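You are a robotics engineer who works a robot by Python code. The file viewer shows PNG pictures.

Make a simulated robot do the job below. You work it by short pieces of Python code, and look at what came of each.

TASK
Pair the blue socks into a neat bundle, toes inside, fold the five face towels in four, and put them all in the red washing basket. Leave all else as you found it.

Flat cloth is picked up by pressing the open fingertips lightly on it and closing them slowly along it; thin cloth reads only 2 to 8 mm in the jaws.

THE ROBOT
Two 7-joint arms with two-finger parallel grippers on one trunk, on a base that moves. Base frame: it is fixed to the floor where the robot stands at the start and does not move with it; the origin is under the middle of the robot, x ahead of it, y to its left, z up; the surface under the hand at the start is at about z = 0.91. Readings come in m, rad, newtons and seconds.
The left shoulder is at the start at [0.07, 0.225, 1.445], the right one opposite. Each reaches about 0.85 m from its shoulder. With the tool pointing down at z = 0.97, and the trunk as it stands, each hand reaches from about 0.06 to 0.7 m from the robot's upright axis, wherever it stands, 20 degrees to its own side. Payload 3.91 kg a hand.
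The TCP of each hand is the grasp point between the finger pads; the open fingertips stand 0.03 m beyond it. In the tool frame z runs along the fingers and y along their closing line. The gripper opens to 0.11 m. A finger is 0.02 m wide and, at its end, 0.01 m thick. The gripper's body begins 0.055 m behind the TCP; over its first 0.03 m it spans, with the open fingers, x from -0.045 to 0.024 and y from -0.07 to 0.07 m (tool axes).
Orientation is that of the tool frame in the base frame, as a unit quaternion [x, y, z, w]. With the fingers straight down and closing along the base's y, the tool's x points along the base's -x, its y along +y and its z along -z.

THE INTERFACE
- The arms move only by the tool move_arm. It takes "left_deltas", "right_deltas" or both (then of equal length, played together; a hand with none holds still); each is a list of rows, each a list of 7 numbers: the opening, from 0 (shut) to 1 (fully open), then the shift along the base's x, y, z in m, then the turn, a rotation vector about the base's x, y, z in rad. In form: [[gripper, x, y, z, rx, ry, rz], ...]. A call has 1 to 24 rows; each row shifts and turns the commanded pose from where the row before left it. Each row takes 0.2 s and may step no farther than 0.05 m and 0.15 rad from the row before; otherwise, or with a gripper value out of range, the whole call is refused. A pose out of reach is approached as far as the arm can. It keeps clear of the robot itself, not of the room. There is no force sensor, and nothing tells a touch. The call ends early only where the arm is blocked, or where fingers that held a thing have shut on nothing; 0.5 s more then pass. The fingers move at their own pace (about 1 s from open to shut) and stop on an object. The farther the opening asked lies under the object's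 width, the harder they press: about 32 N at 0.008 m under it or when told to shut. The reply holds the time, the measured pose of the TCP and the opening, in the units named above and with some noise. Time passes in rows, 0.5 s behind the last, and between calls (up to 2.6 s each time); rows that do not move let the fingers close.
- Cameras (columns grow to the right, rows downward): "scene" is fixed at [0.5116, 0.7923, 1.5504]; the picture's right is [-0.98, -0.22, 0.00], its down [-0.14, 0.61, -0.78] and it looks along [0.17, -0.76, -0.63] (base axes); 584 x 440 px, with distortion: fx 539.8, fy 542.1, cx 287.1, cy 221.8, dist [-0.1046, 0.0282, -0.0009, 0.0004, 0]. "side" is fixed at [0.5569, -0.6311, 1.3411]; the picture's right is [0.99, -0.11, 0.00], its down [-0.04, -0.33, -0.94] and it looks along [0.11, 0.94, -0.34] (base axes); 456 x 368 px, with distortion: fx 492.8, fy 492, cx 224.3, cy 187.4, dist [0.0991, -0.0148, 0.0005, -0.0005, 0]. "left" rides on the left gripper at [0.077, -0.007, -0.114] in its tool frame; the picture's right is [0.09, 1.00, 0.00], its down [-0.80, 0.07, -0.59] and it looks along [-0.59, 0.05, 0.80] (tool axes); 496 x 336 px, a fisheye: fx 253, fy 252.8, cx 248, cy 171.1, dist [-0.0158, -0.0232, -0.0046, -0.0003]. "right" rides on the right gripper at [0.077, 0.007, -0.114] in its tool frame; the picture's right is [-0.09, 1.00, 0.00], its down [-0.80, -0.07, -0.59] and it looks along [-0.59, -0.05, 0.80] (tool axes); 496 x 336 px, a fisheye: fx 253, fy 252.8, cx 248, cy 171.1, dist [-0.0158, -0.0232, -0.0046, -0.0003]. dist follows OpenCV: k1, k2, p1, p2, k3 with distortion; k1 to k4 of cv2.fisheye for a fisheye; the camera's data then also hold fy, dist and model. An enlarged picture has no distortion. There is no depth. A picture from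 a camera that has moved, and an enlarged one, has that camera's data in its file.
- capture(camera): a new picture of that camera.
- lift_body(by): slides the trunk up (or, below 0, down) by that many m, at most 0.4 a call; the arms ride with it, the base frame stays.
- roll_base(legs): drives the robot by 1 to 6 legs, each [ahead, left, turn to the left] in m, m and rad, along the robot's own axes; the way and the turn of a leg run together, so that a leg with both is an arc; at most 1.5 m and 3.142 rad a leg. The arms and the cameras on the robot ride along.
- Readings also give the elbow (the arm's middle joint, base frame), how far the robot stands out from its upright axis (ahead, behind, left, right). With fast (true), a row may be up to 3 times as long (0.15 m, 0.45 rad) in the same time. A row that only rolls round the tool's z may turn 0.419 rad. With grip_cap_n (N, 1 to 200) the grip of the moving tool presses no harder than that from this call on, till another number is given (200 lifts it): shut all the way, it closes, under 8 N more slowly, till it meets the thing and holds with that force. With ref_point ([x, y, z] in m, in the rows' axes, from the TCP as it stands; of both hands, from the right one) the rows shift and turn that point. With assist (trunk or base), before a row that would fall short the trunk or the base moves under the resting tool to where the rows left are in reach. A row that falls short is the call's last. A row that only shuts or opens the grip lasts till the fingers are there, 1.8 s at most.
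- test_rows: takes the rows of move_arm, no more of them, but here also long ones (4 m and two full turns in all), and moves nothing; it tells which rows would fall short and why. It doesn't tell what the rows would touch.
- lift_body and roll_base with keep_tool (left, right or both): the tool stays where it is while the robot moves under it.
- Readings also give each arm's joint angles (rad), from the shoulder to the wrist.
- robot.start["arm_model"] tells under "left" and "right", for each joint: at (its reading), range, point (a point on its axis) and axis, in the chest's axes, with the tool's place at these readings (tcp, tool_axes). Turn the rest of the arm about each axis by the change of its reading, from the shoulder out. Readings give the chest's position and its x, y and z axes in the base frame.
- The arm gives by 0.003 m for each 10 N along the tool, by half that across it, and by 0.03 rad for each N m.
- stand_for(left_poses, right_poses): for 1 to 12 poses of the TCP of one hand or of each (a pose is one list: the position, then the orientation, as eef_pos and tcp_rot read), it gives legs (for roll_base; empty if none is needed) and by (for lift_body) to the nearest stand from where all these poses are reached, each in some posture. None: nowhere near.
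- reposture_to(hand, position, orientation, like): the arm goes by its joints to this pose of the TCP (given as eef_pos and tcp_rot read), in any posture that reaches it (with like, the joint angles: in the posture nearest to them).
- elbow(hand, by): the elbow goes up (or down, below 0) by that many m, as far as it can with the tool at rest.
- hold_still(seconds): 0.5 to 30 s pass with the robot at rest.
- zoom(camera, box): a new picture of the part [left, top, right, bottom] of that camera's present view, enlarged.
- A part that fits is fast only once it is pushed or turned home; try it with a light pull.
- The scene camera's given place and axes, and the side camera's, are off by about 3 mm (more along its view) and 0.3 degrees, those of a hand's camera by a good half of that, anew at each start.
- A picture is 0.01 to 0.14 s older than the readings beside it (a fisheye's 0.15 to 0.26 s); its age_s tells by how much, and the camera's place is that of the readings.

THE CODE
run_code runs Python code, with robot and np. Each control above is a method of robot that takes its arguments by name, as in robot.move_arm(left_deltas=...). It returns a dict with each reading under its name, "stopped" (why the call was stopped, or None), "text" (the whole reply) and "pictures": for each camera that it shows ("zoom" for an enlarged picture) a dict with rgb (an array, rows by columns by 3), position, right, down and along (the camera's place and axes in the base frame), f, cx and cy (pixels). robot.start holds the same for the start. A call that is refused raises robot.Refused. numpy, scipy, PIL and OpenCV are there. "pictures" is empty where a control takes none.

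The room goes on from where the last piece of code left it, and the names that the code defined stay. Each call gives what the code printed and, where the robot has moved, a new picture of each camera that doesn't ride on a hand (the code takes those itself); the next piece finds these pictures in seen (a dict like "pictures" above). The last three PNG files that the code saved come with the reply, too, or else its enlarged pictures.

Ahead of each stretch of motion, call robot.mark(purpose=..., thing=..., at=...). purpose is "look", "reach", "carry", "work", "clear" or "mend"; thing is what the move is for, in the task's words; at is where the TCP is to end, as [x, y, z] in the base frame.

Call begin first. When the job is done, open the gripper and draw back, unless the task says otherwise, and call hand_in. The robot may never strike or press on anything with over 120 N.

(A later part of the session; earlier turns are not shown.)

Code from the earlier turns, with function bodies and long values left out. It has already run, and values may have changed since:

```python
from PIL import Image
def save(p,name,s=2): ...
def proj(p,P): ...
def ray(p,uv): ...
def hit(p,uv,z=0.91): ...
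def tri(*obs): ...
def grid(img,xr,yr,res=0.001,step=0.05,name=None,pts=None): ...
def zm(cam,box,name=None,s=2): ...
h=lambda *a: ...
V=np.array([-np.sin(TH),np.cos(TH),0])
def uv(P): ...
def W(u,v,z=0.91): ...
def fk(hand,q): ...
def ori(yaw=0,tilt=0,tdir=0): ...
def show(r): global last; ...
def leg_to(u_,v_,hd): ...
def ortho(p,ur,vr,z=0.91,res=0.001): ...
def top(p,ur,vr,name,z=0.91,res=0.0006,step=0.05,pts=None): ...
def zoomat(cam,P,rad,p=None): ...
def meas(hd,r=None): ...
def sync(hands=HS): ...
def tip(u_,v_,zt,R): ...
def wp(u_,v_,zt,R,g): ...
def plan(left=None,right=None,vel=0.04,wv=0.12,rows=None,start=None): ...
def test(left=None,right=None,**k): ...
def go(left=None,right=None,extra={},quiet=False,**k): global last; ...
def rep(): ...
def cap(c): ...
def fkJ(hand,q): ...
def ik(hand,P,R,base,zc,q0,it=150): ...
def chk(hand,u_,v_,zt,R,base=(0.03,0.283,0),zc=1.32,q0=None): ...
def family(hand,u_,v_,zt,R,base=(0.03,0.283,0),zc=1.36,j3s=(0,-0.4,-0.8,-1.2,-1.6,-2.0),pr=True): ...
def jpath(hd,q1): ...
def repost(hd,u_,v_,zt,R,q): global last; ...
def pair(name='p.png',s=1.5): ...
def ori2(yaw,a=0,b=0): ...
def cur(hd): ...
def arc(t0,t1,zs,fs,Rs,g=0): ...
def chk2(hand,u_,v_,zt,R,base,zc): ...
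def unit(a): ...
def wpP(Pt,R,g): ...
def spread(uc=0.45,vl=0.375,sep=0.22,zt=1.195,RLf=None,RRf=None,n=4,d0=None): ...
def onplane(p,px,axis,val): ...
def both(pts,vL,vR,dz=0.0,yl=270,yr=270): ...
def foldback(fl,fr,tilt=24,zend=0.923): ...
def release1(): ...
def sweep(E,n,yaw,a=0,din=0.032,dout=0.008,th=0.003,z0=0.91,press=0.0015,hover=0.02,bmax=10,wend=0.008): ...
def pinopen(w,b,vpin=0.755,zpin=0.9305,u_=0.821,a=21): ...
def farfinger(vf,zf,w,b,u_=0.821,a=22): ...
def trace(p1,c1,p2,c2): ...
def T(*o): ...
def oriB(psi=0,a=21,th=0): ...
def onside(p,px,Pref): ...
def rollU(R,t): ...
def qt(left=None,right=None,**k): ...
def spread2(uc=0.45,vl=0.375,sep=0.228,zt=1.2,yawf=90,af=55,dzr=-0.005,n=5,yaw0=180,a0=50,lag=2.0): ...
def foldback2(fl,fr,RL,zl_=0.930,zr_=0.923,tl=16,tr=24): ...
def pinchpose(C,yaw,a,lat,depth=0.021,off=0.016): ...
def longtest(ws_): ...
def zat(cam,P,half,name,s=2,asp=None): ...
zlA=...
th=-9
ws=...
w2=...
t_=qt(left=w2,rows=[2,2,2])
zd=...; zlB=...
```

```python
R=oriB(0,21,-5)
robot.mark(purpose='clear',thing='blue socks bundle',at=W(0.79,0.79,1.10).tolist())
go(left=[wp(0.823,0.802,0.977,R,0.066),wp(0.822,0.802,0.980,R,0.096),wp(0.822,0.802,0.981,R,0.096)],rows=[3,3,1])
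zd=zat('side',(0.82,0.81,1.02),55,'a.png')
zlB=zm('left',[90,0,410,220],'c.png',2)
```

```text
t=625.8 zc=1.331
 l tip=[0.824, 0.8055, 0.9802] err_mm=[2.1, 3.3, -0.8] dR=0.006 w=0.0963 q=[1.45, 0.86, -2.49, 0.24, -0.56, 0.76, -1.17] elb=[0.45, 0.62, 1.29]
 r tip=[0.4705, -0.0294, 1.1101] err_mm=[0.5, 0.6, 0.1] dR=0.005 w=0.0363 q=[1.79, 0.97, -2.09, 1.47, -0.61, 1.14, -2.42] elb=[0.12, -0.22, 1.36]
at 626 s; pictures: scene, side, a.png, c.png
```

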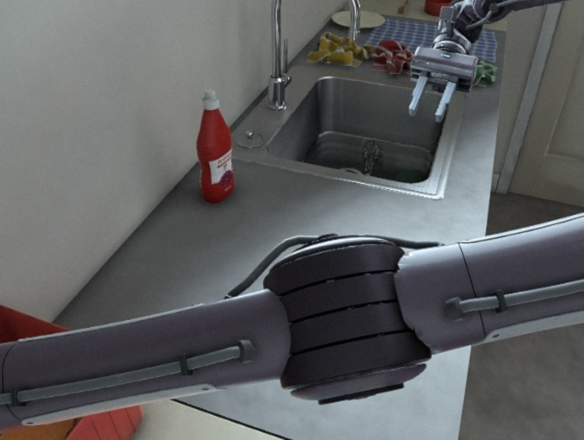

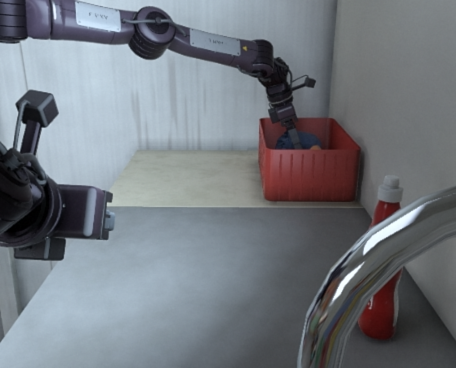

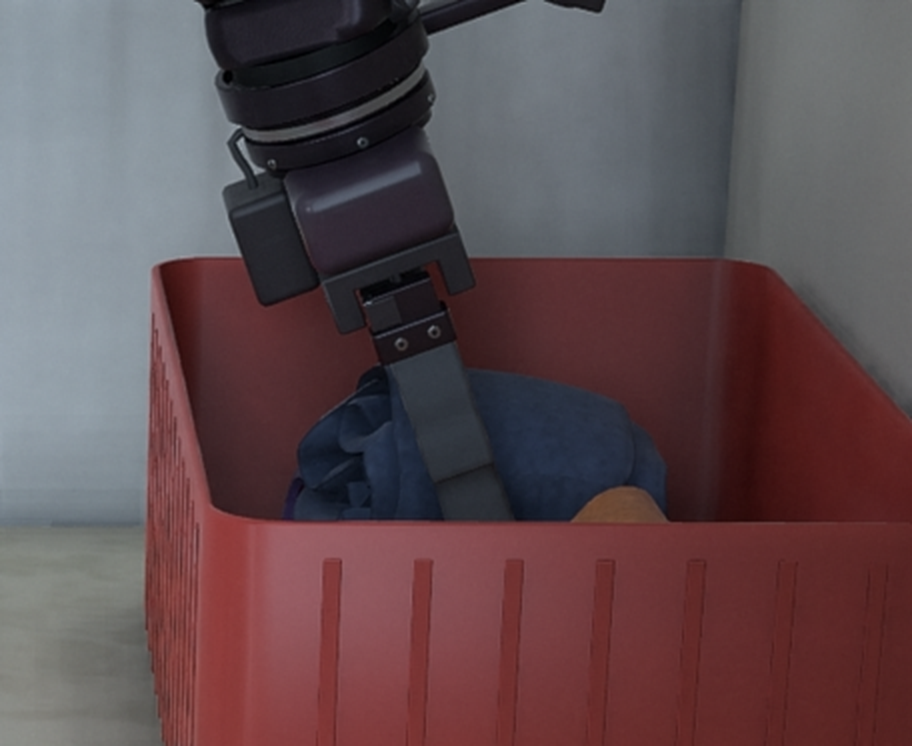

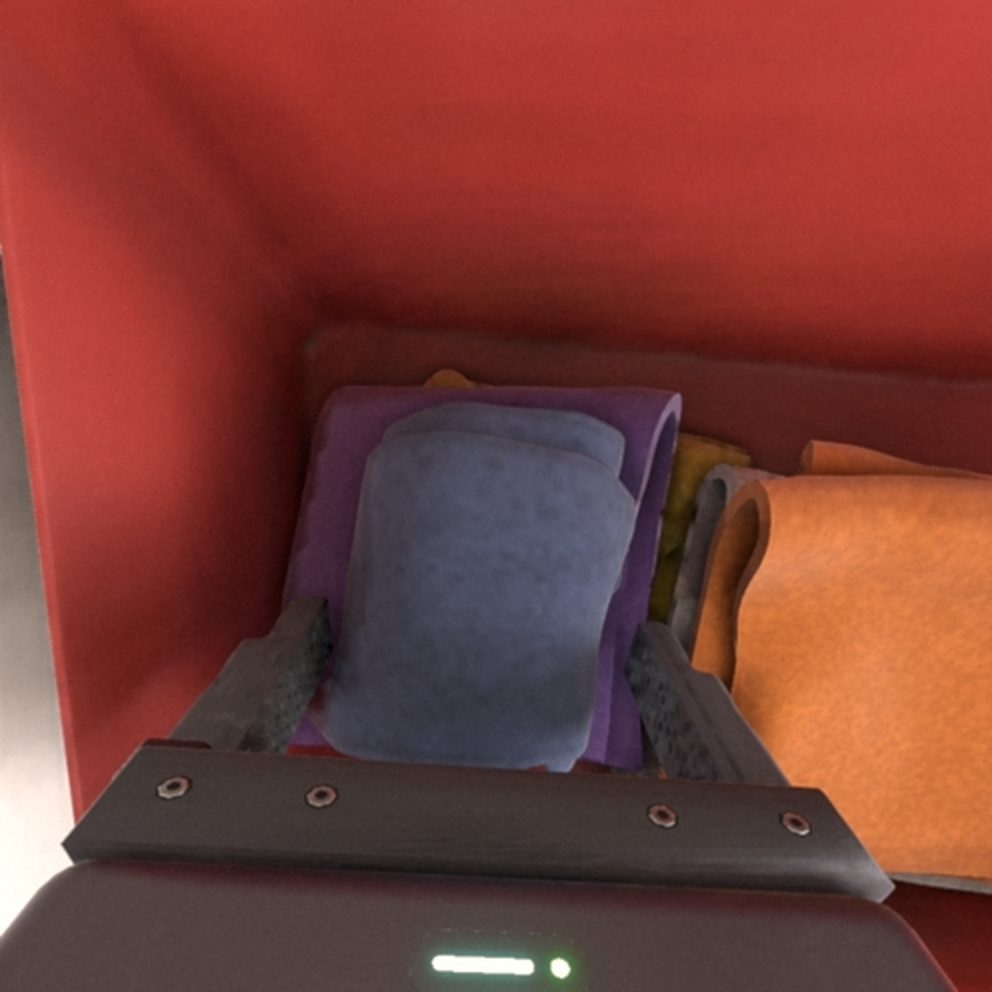

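```python
ws=[wp(0.815,0.803,1.035,oriB(0,21,-7),0.096),wp(0.785,0.775,1.10,oriB(0,21,-6),0.096),wp(0.75,0.735,1.135,oriB(0,21,-3),0.096)]
t_=qt(left=ws,rows=[3,3,2]); print(t_)
if 'every row' in t_:
    go(left=ws,rows=[3,3,2])
    pl=cap('left'); top(pl,(0.70,0.94),(0.54,0.90),'a.png',z=0.98,res=0.0003,step=0.02)
    zlC=zm('left',[120,0,400,170],'c.png',2)
    zd=zat('side',(0.82,0.75,1.02),55,'b.png')
```

```text
every row is in reach
t=629.3 zc=1.331
 l tip=[0.7497, 0.7352, 1.1359] err_mm=[-0.3, 0.1, 0.8] dR=0.004 w=0.0963 q=[2.15, 1.33, -2.04, 1.1, -1.35, -0.01, -1.48] elb=[0.35, 0.73, 1.37]
 r tip=[0.4705, -0.0295, 1.1102] err_mm=[0.6, 0.5, 0.2] dR=0.005 w=0.0363 q=[1.79, 0.97, -2.09, 1.46, -0.61, 1.14, -2.42] elb=[0.12, -0.22, 1.36]
at 629 s; pictures: scene, side, a.png, c.png, b.png
```

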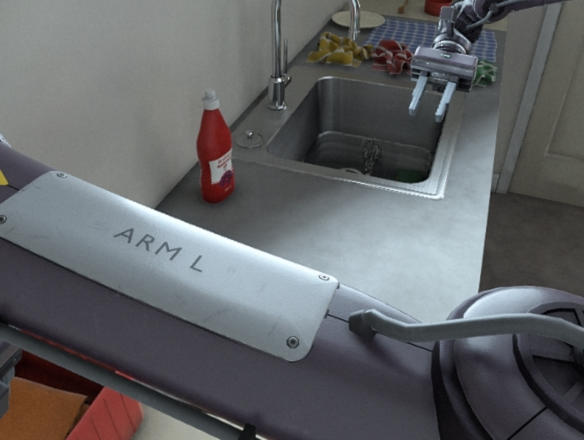

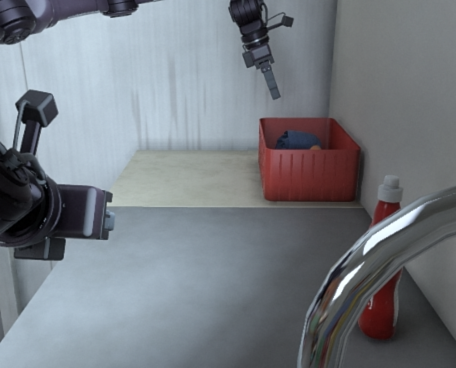

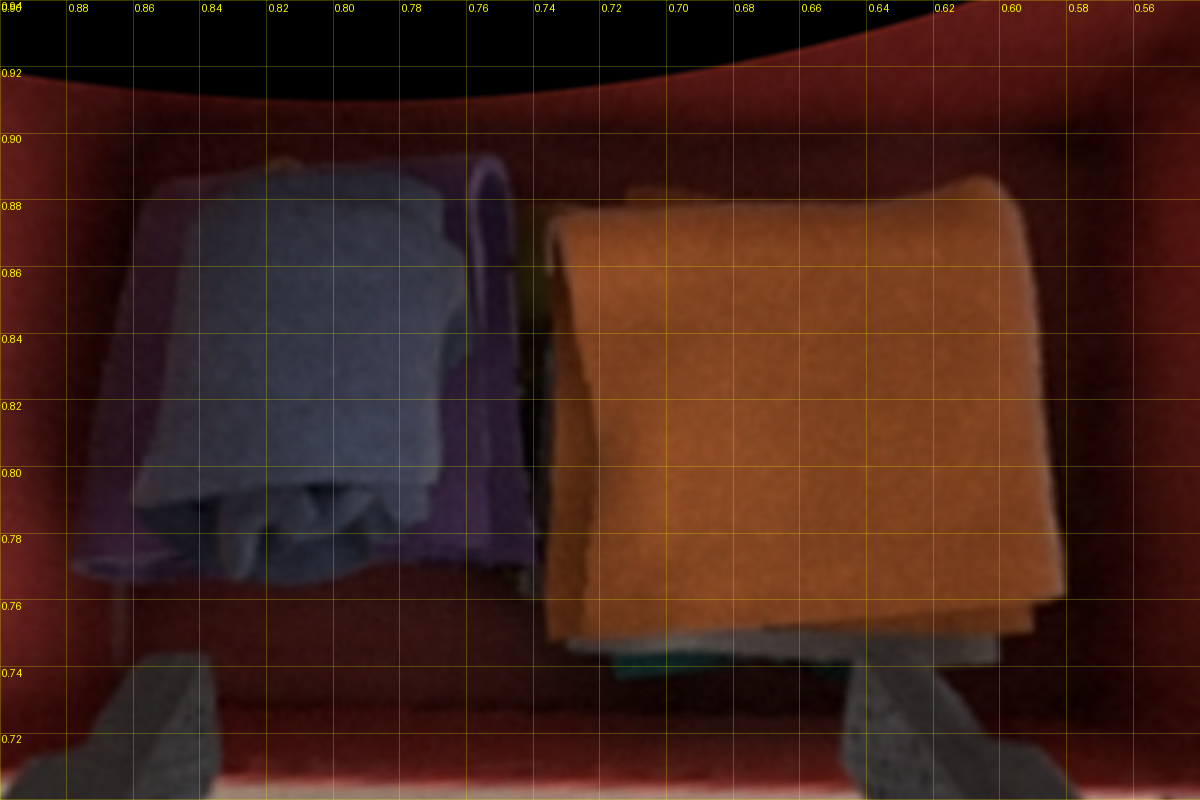

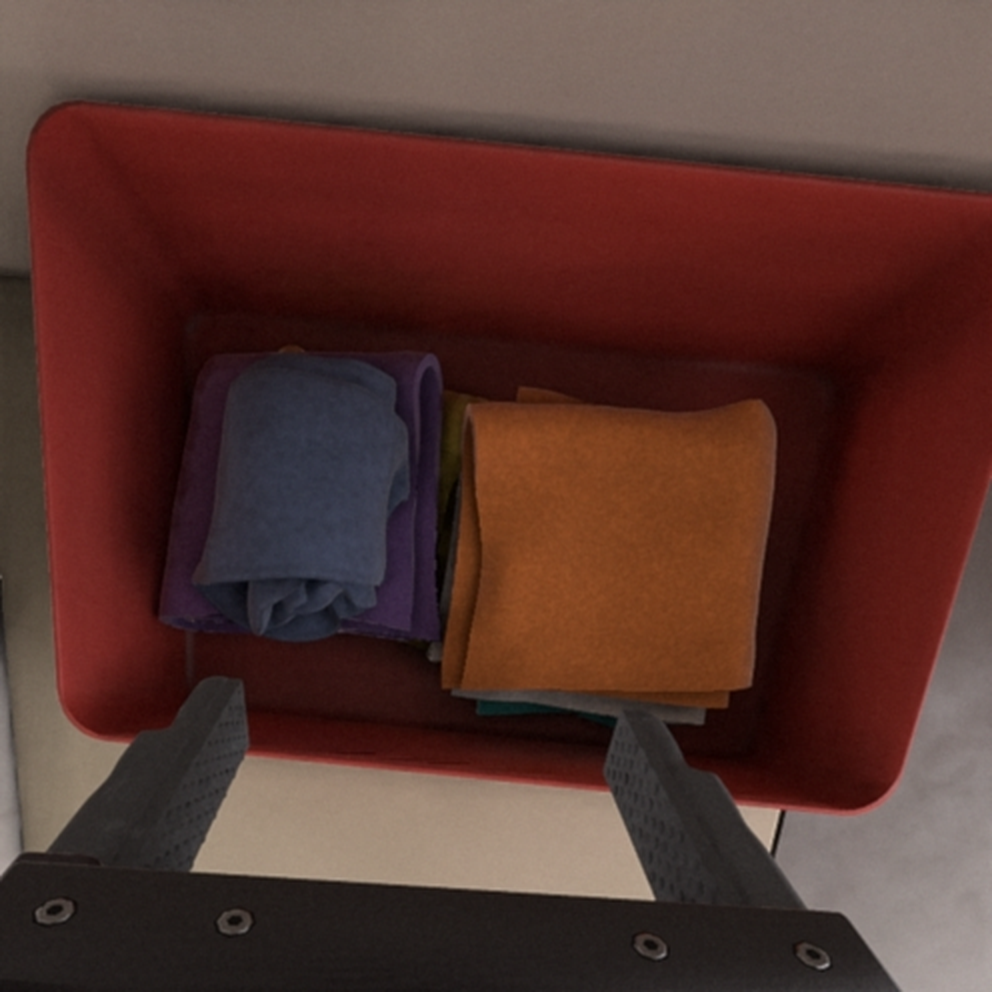

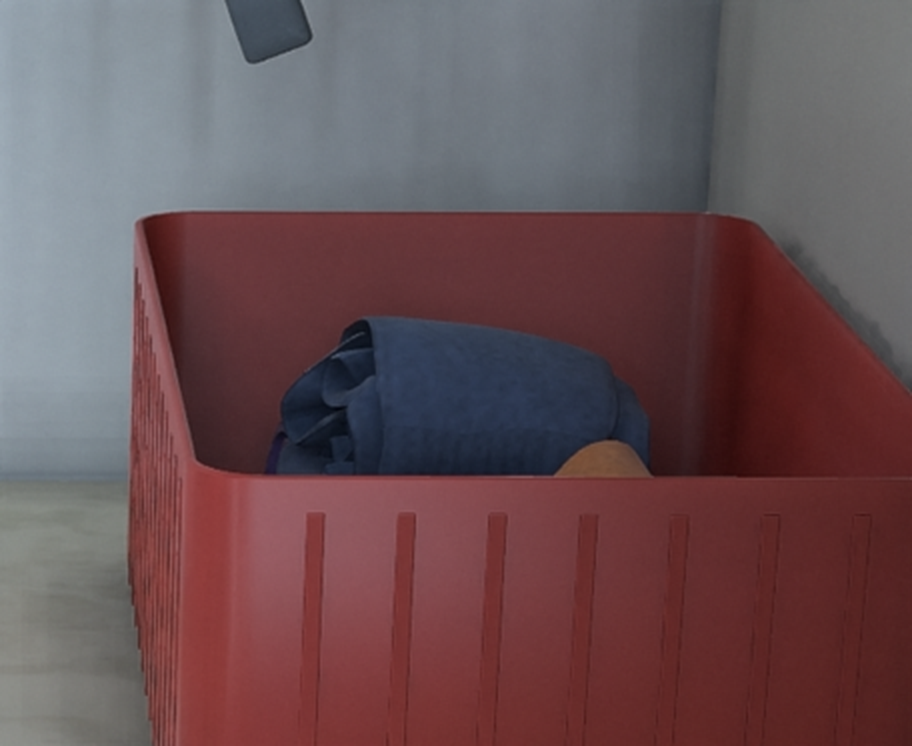

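```python
wl=[wp(0.53,0.53,1.17,oriB(0,21,0),0.108)]
wr=[wp(0.43,-0.05,1.14,ori2(262,62,0),0.108)]
t_=qt(left=wl,right=wr); print(t_)
if 'every row' in t_:
    robot.mark(purpose='clear',thing='red washing basket',at=W(0.53,0.53,1.17).tolist())
    go(left=wl,right=wr)
    last=robot.hold_still(seconds=2.0)
    s0=robot.start['pictures']
    a=np.concatenate([s0['scene']['rgb'],cap('scene')['rgb']],1); Image.fromarray(a).save('a.png')
    b=np.concatenate([s0['side']['rgb'],cap('side')['rgb']],1); Image.fromarray(b).resize((1368,552)).save('b.png')
    pl=cap('left'); q=proj(pl,W(0.82,0.73,0.98)); print(q)
    zl=zm('left',[max(0,int(q[0]-80)),max(0,int(q[1]-60)),int(q[0]+80),int(q[1]+70)],'c.png',2)
```

```text
left hand would fall short: row 3, 4, 5, 6, 7, 8 (row 3: joint 3, 5 at its end (1 is at the shoulder); short by 0.018 m and 0.0 rad; another posture of the arm reaches the last pose; with assist the robot looks for a place from which the rows are in reach)
at 629 s; pictures: scene, side
```

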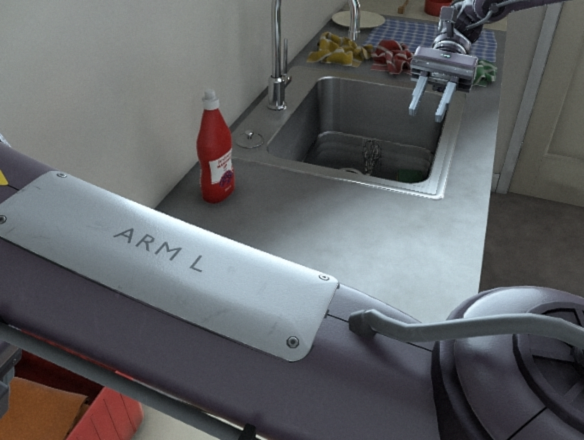

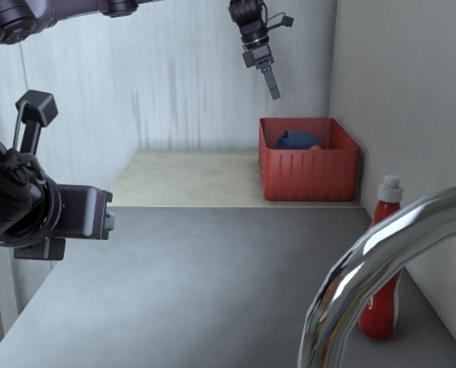

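```python
opts=[[wp(0.70,0.55,1.16,oriB(0,21,2),0.108),wp(0.58,0.38,1.19,oriB(0,21,0),0.108)],
      [wp(0.72,0.55,1.17,oriB(0,23,4),0.108),wp(0.60,0.38,1.20,oriB(0,21,0),0.108)],
      [wp(0.60,0.38,1.20,oriB(0,25,4),0.108)]]
for o in opts:
    print(qt(left=o)[:150])
```

```text
every row is in reach
every row is in reach
every row is in reach
at 629 s; pictures: scene, side
```

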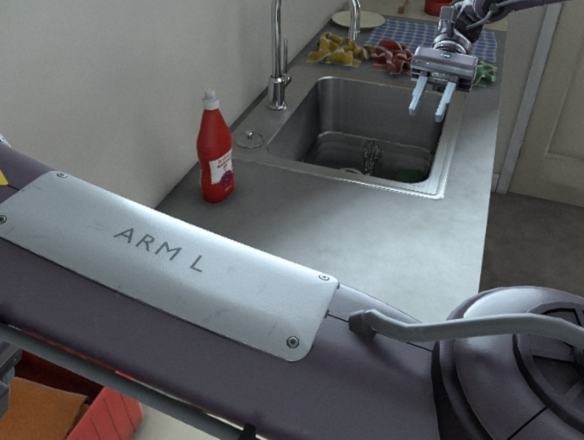

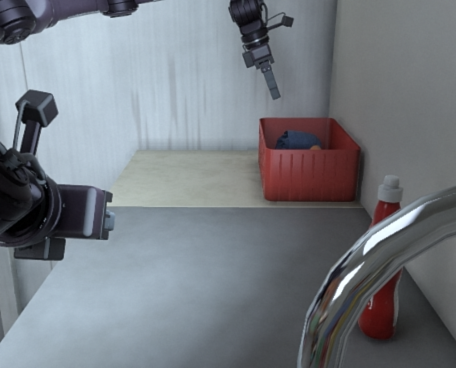

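```python
wl=[wp(0.60,0.38,1.20,oriB(0,25,4),0.108)]
wr=[wp(0.44,-0.05,1.14,ori2(262,62,0),0.108)]
t_=qt(left=wl,right=wr); print(t_)
if 'every row' in t_:
    robot.mark(purpose='clear',thing='red washing basket',at=W(0.60,0.38,1.20).tolist())
    go(left=wl,right=wr)
    s0=robot.start['pictures']
    a=np.concatenate([s0['scene']['rgb'],cap('scene')['rgb']],1); Image.fromarray(a).save('a.png')
    b=np.concatenate([s0['side']['rgb'],cap('side')['rgb']],1); Image.fromarray(b).resize((1368,552)).save('b.png')
    pl=cap('left'); q=proj(pl,W(0.82,0.73,0.98)); print(q)
    zl=zm('left',[max(0,int(q[0]-60)),max(0,int(q[1]-55)),int(q[0]+70),int(q[1]+55)],'c.png',2)
```

```text
every row is in reach
t=632.9 zc=1.330
 l tip=[0.6005, 0.3807, 1.2008] err_mm=[0.6, 0.5, 0.8] dR=0.007 w=0.1083 q=[2.5, 0.98, -2.16, 2.11, -1.36, 0.1, -0.17] elb=[0.38, 0.67, 1.47]
 r tip=[0.4401, -0.0504, 1.1399] err_mm=[0.2, -0.3, 0.0] dR=0.006 w=0.1080 q=[1.93, 1.06, -2.15, 1.54, -0.72, 1.18, -2.47] elb=[0.09, -0.23, 1.38]
[63.3301 12.2372]
at 633 s; pictures: scene, side, a.png, b.png, c.png
```

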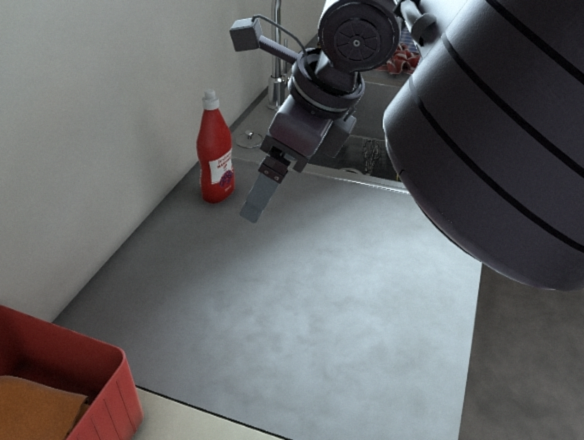

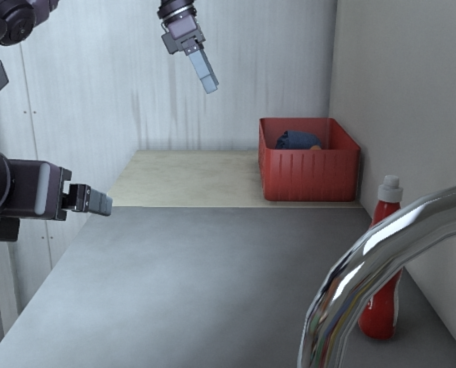

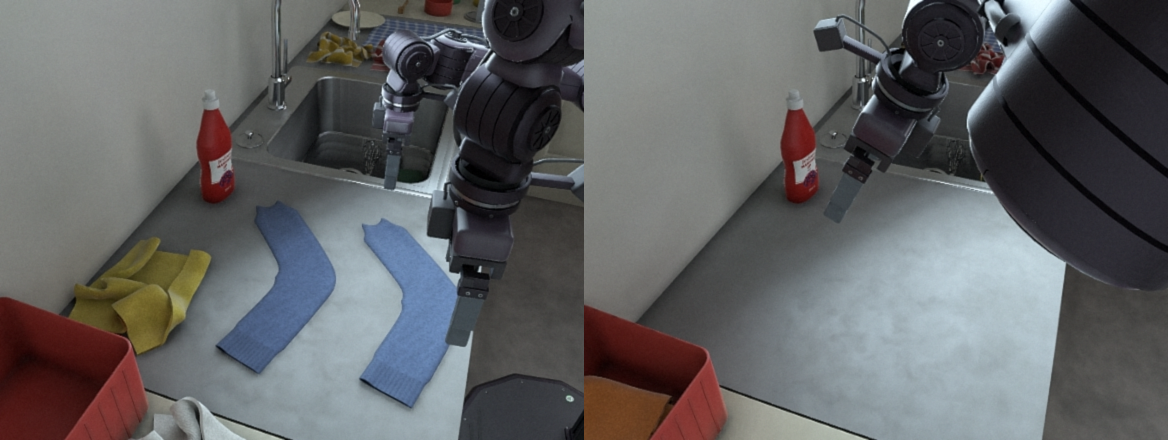

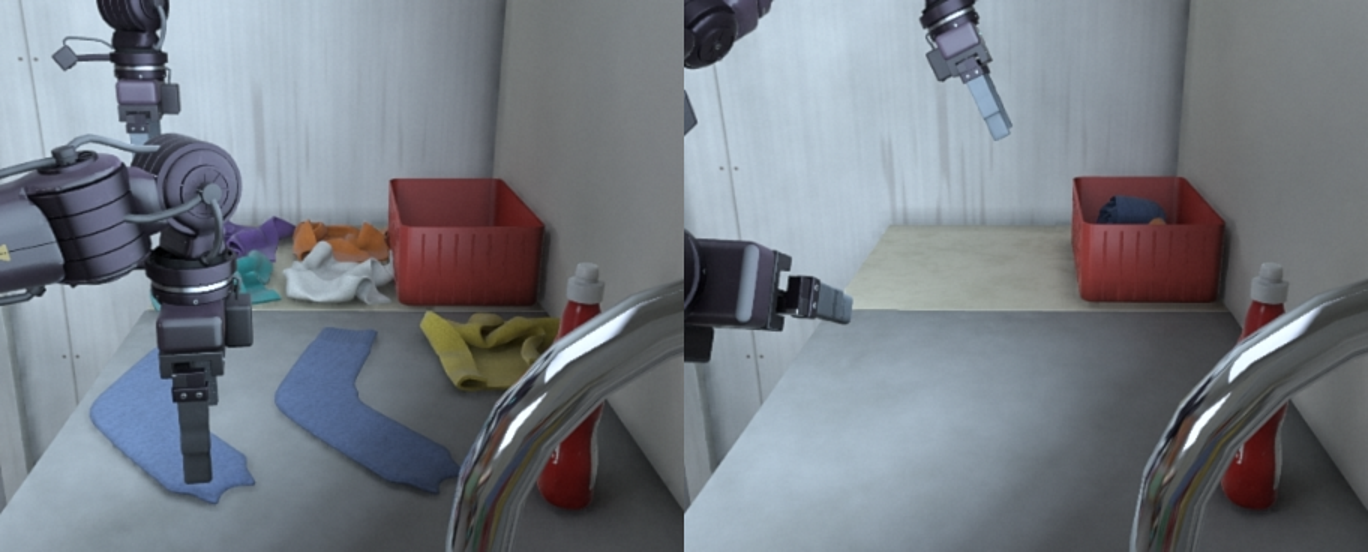

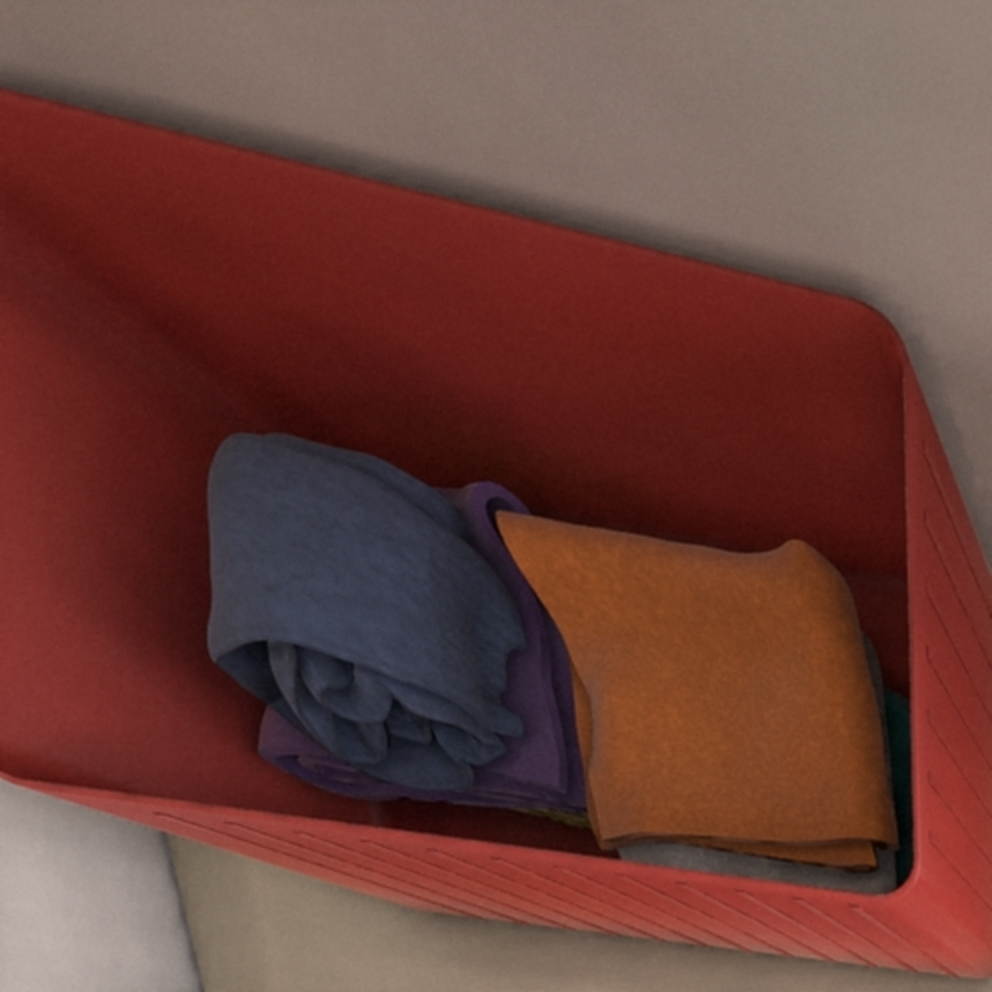

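Request:
hand_in()

```text
Handed in.
```

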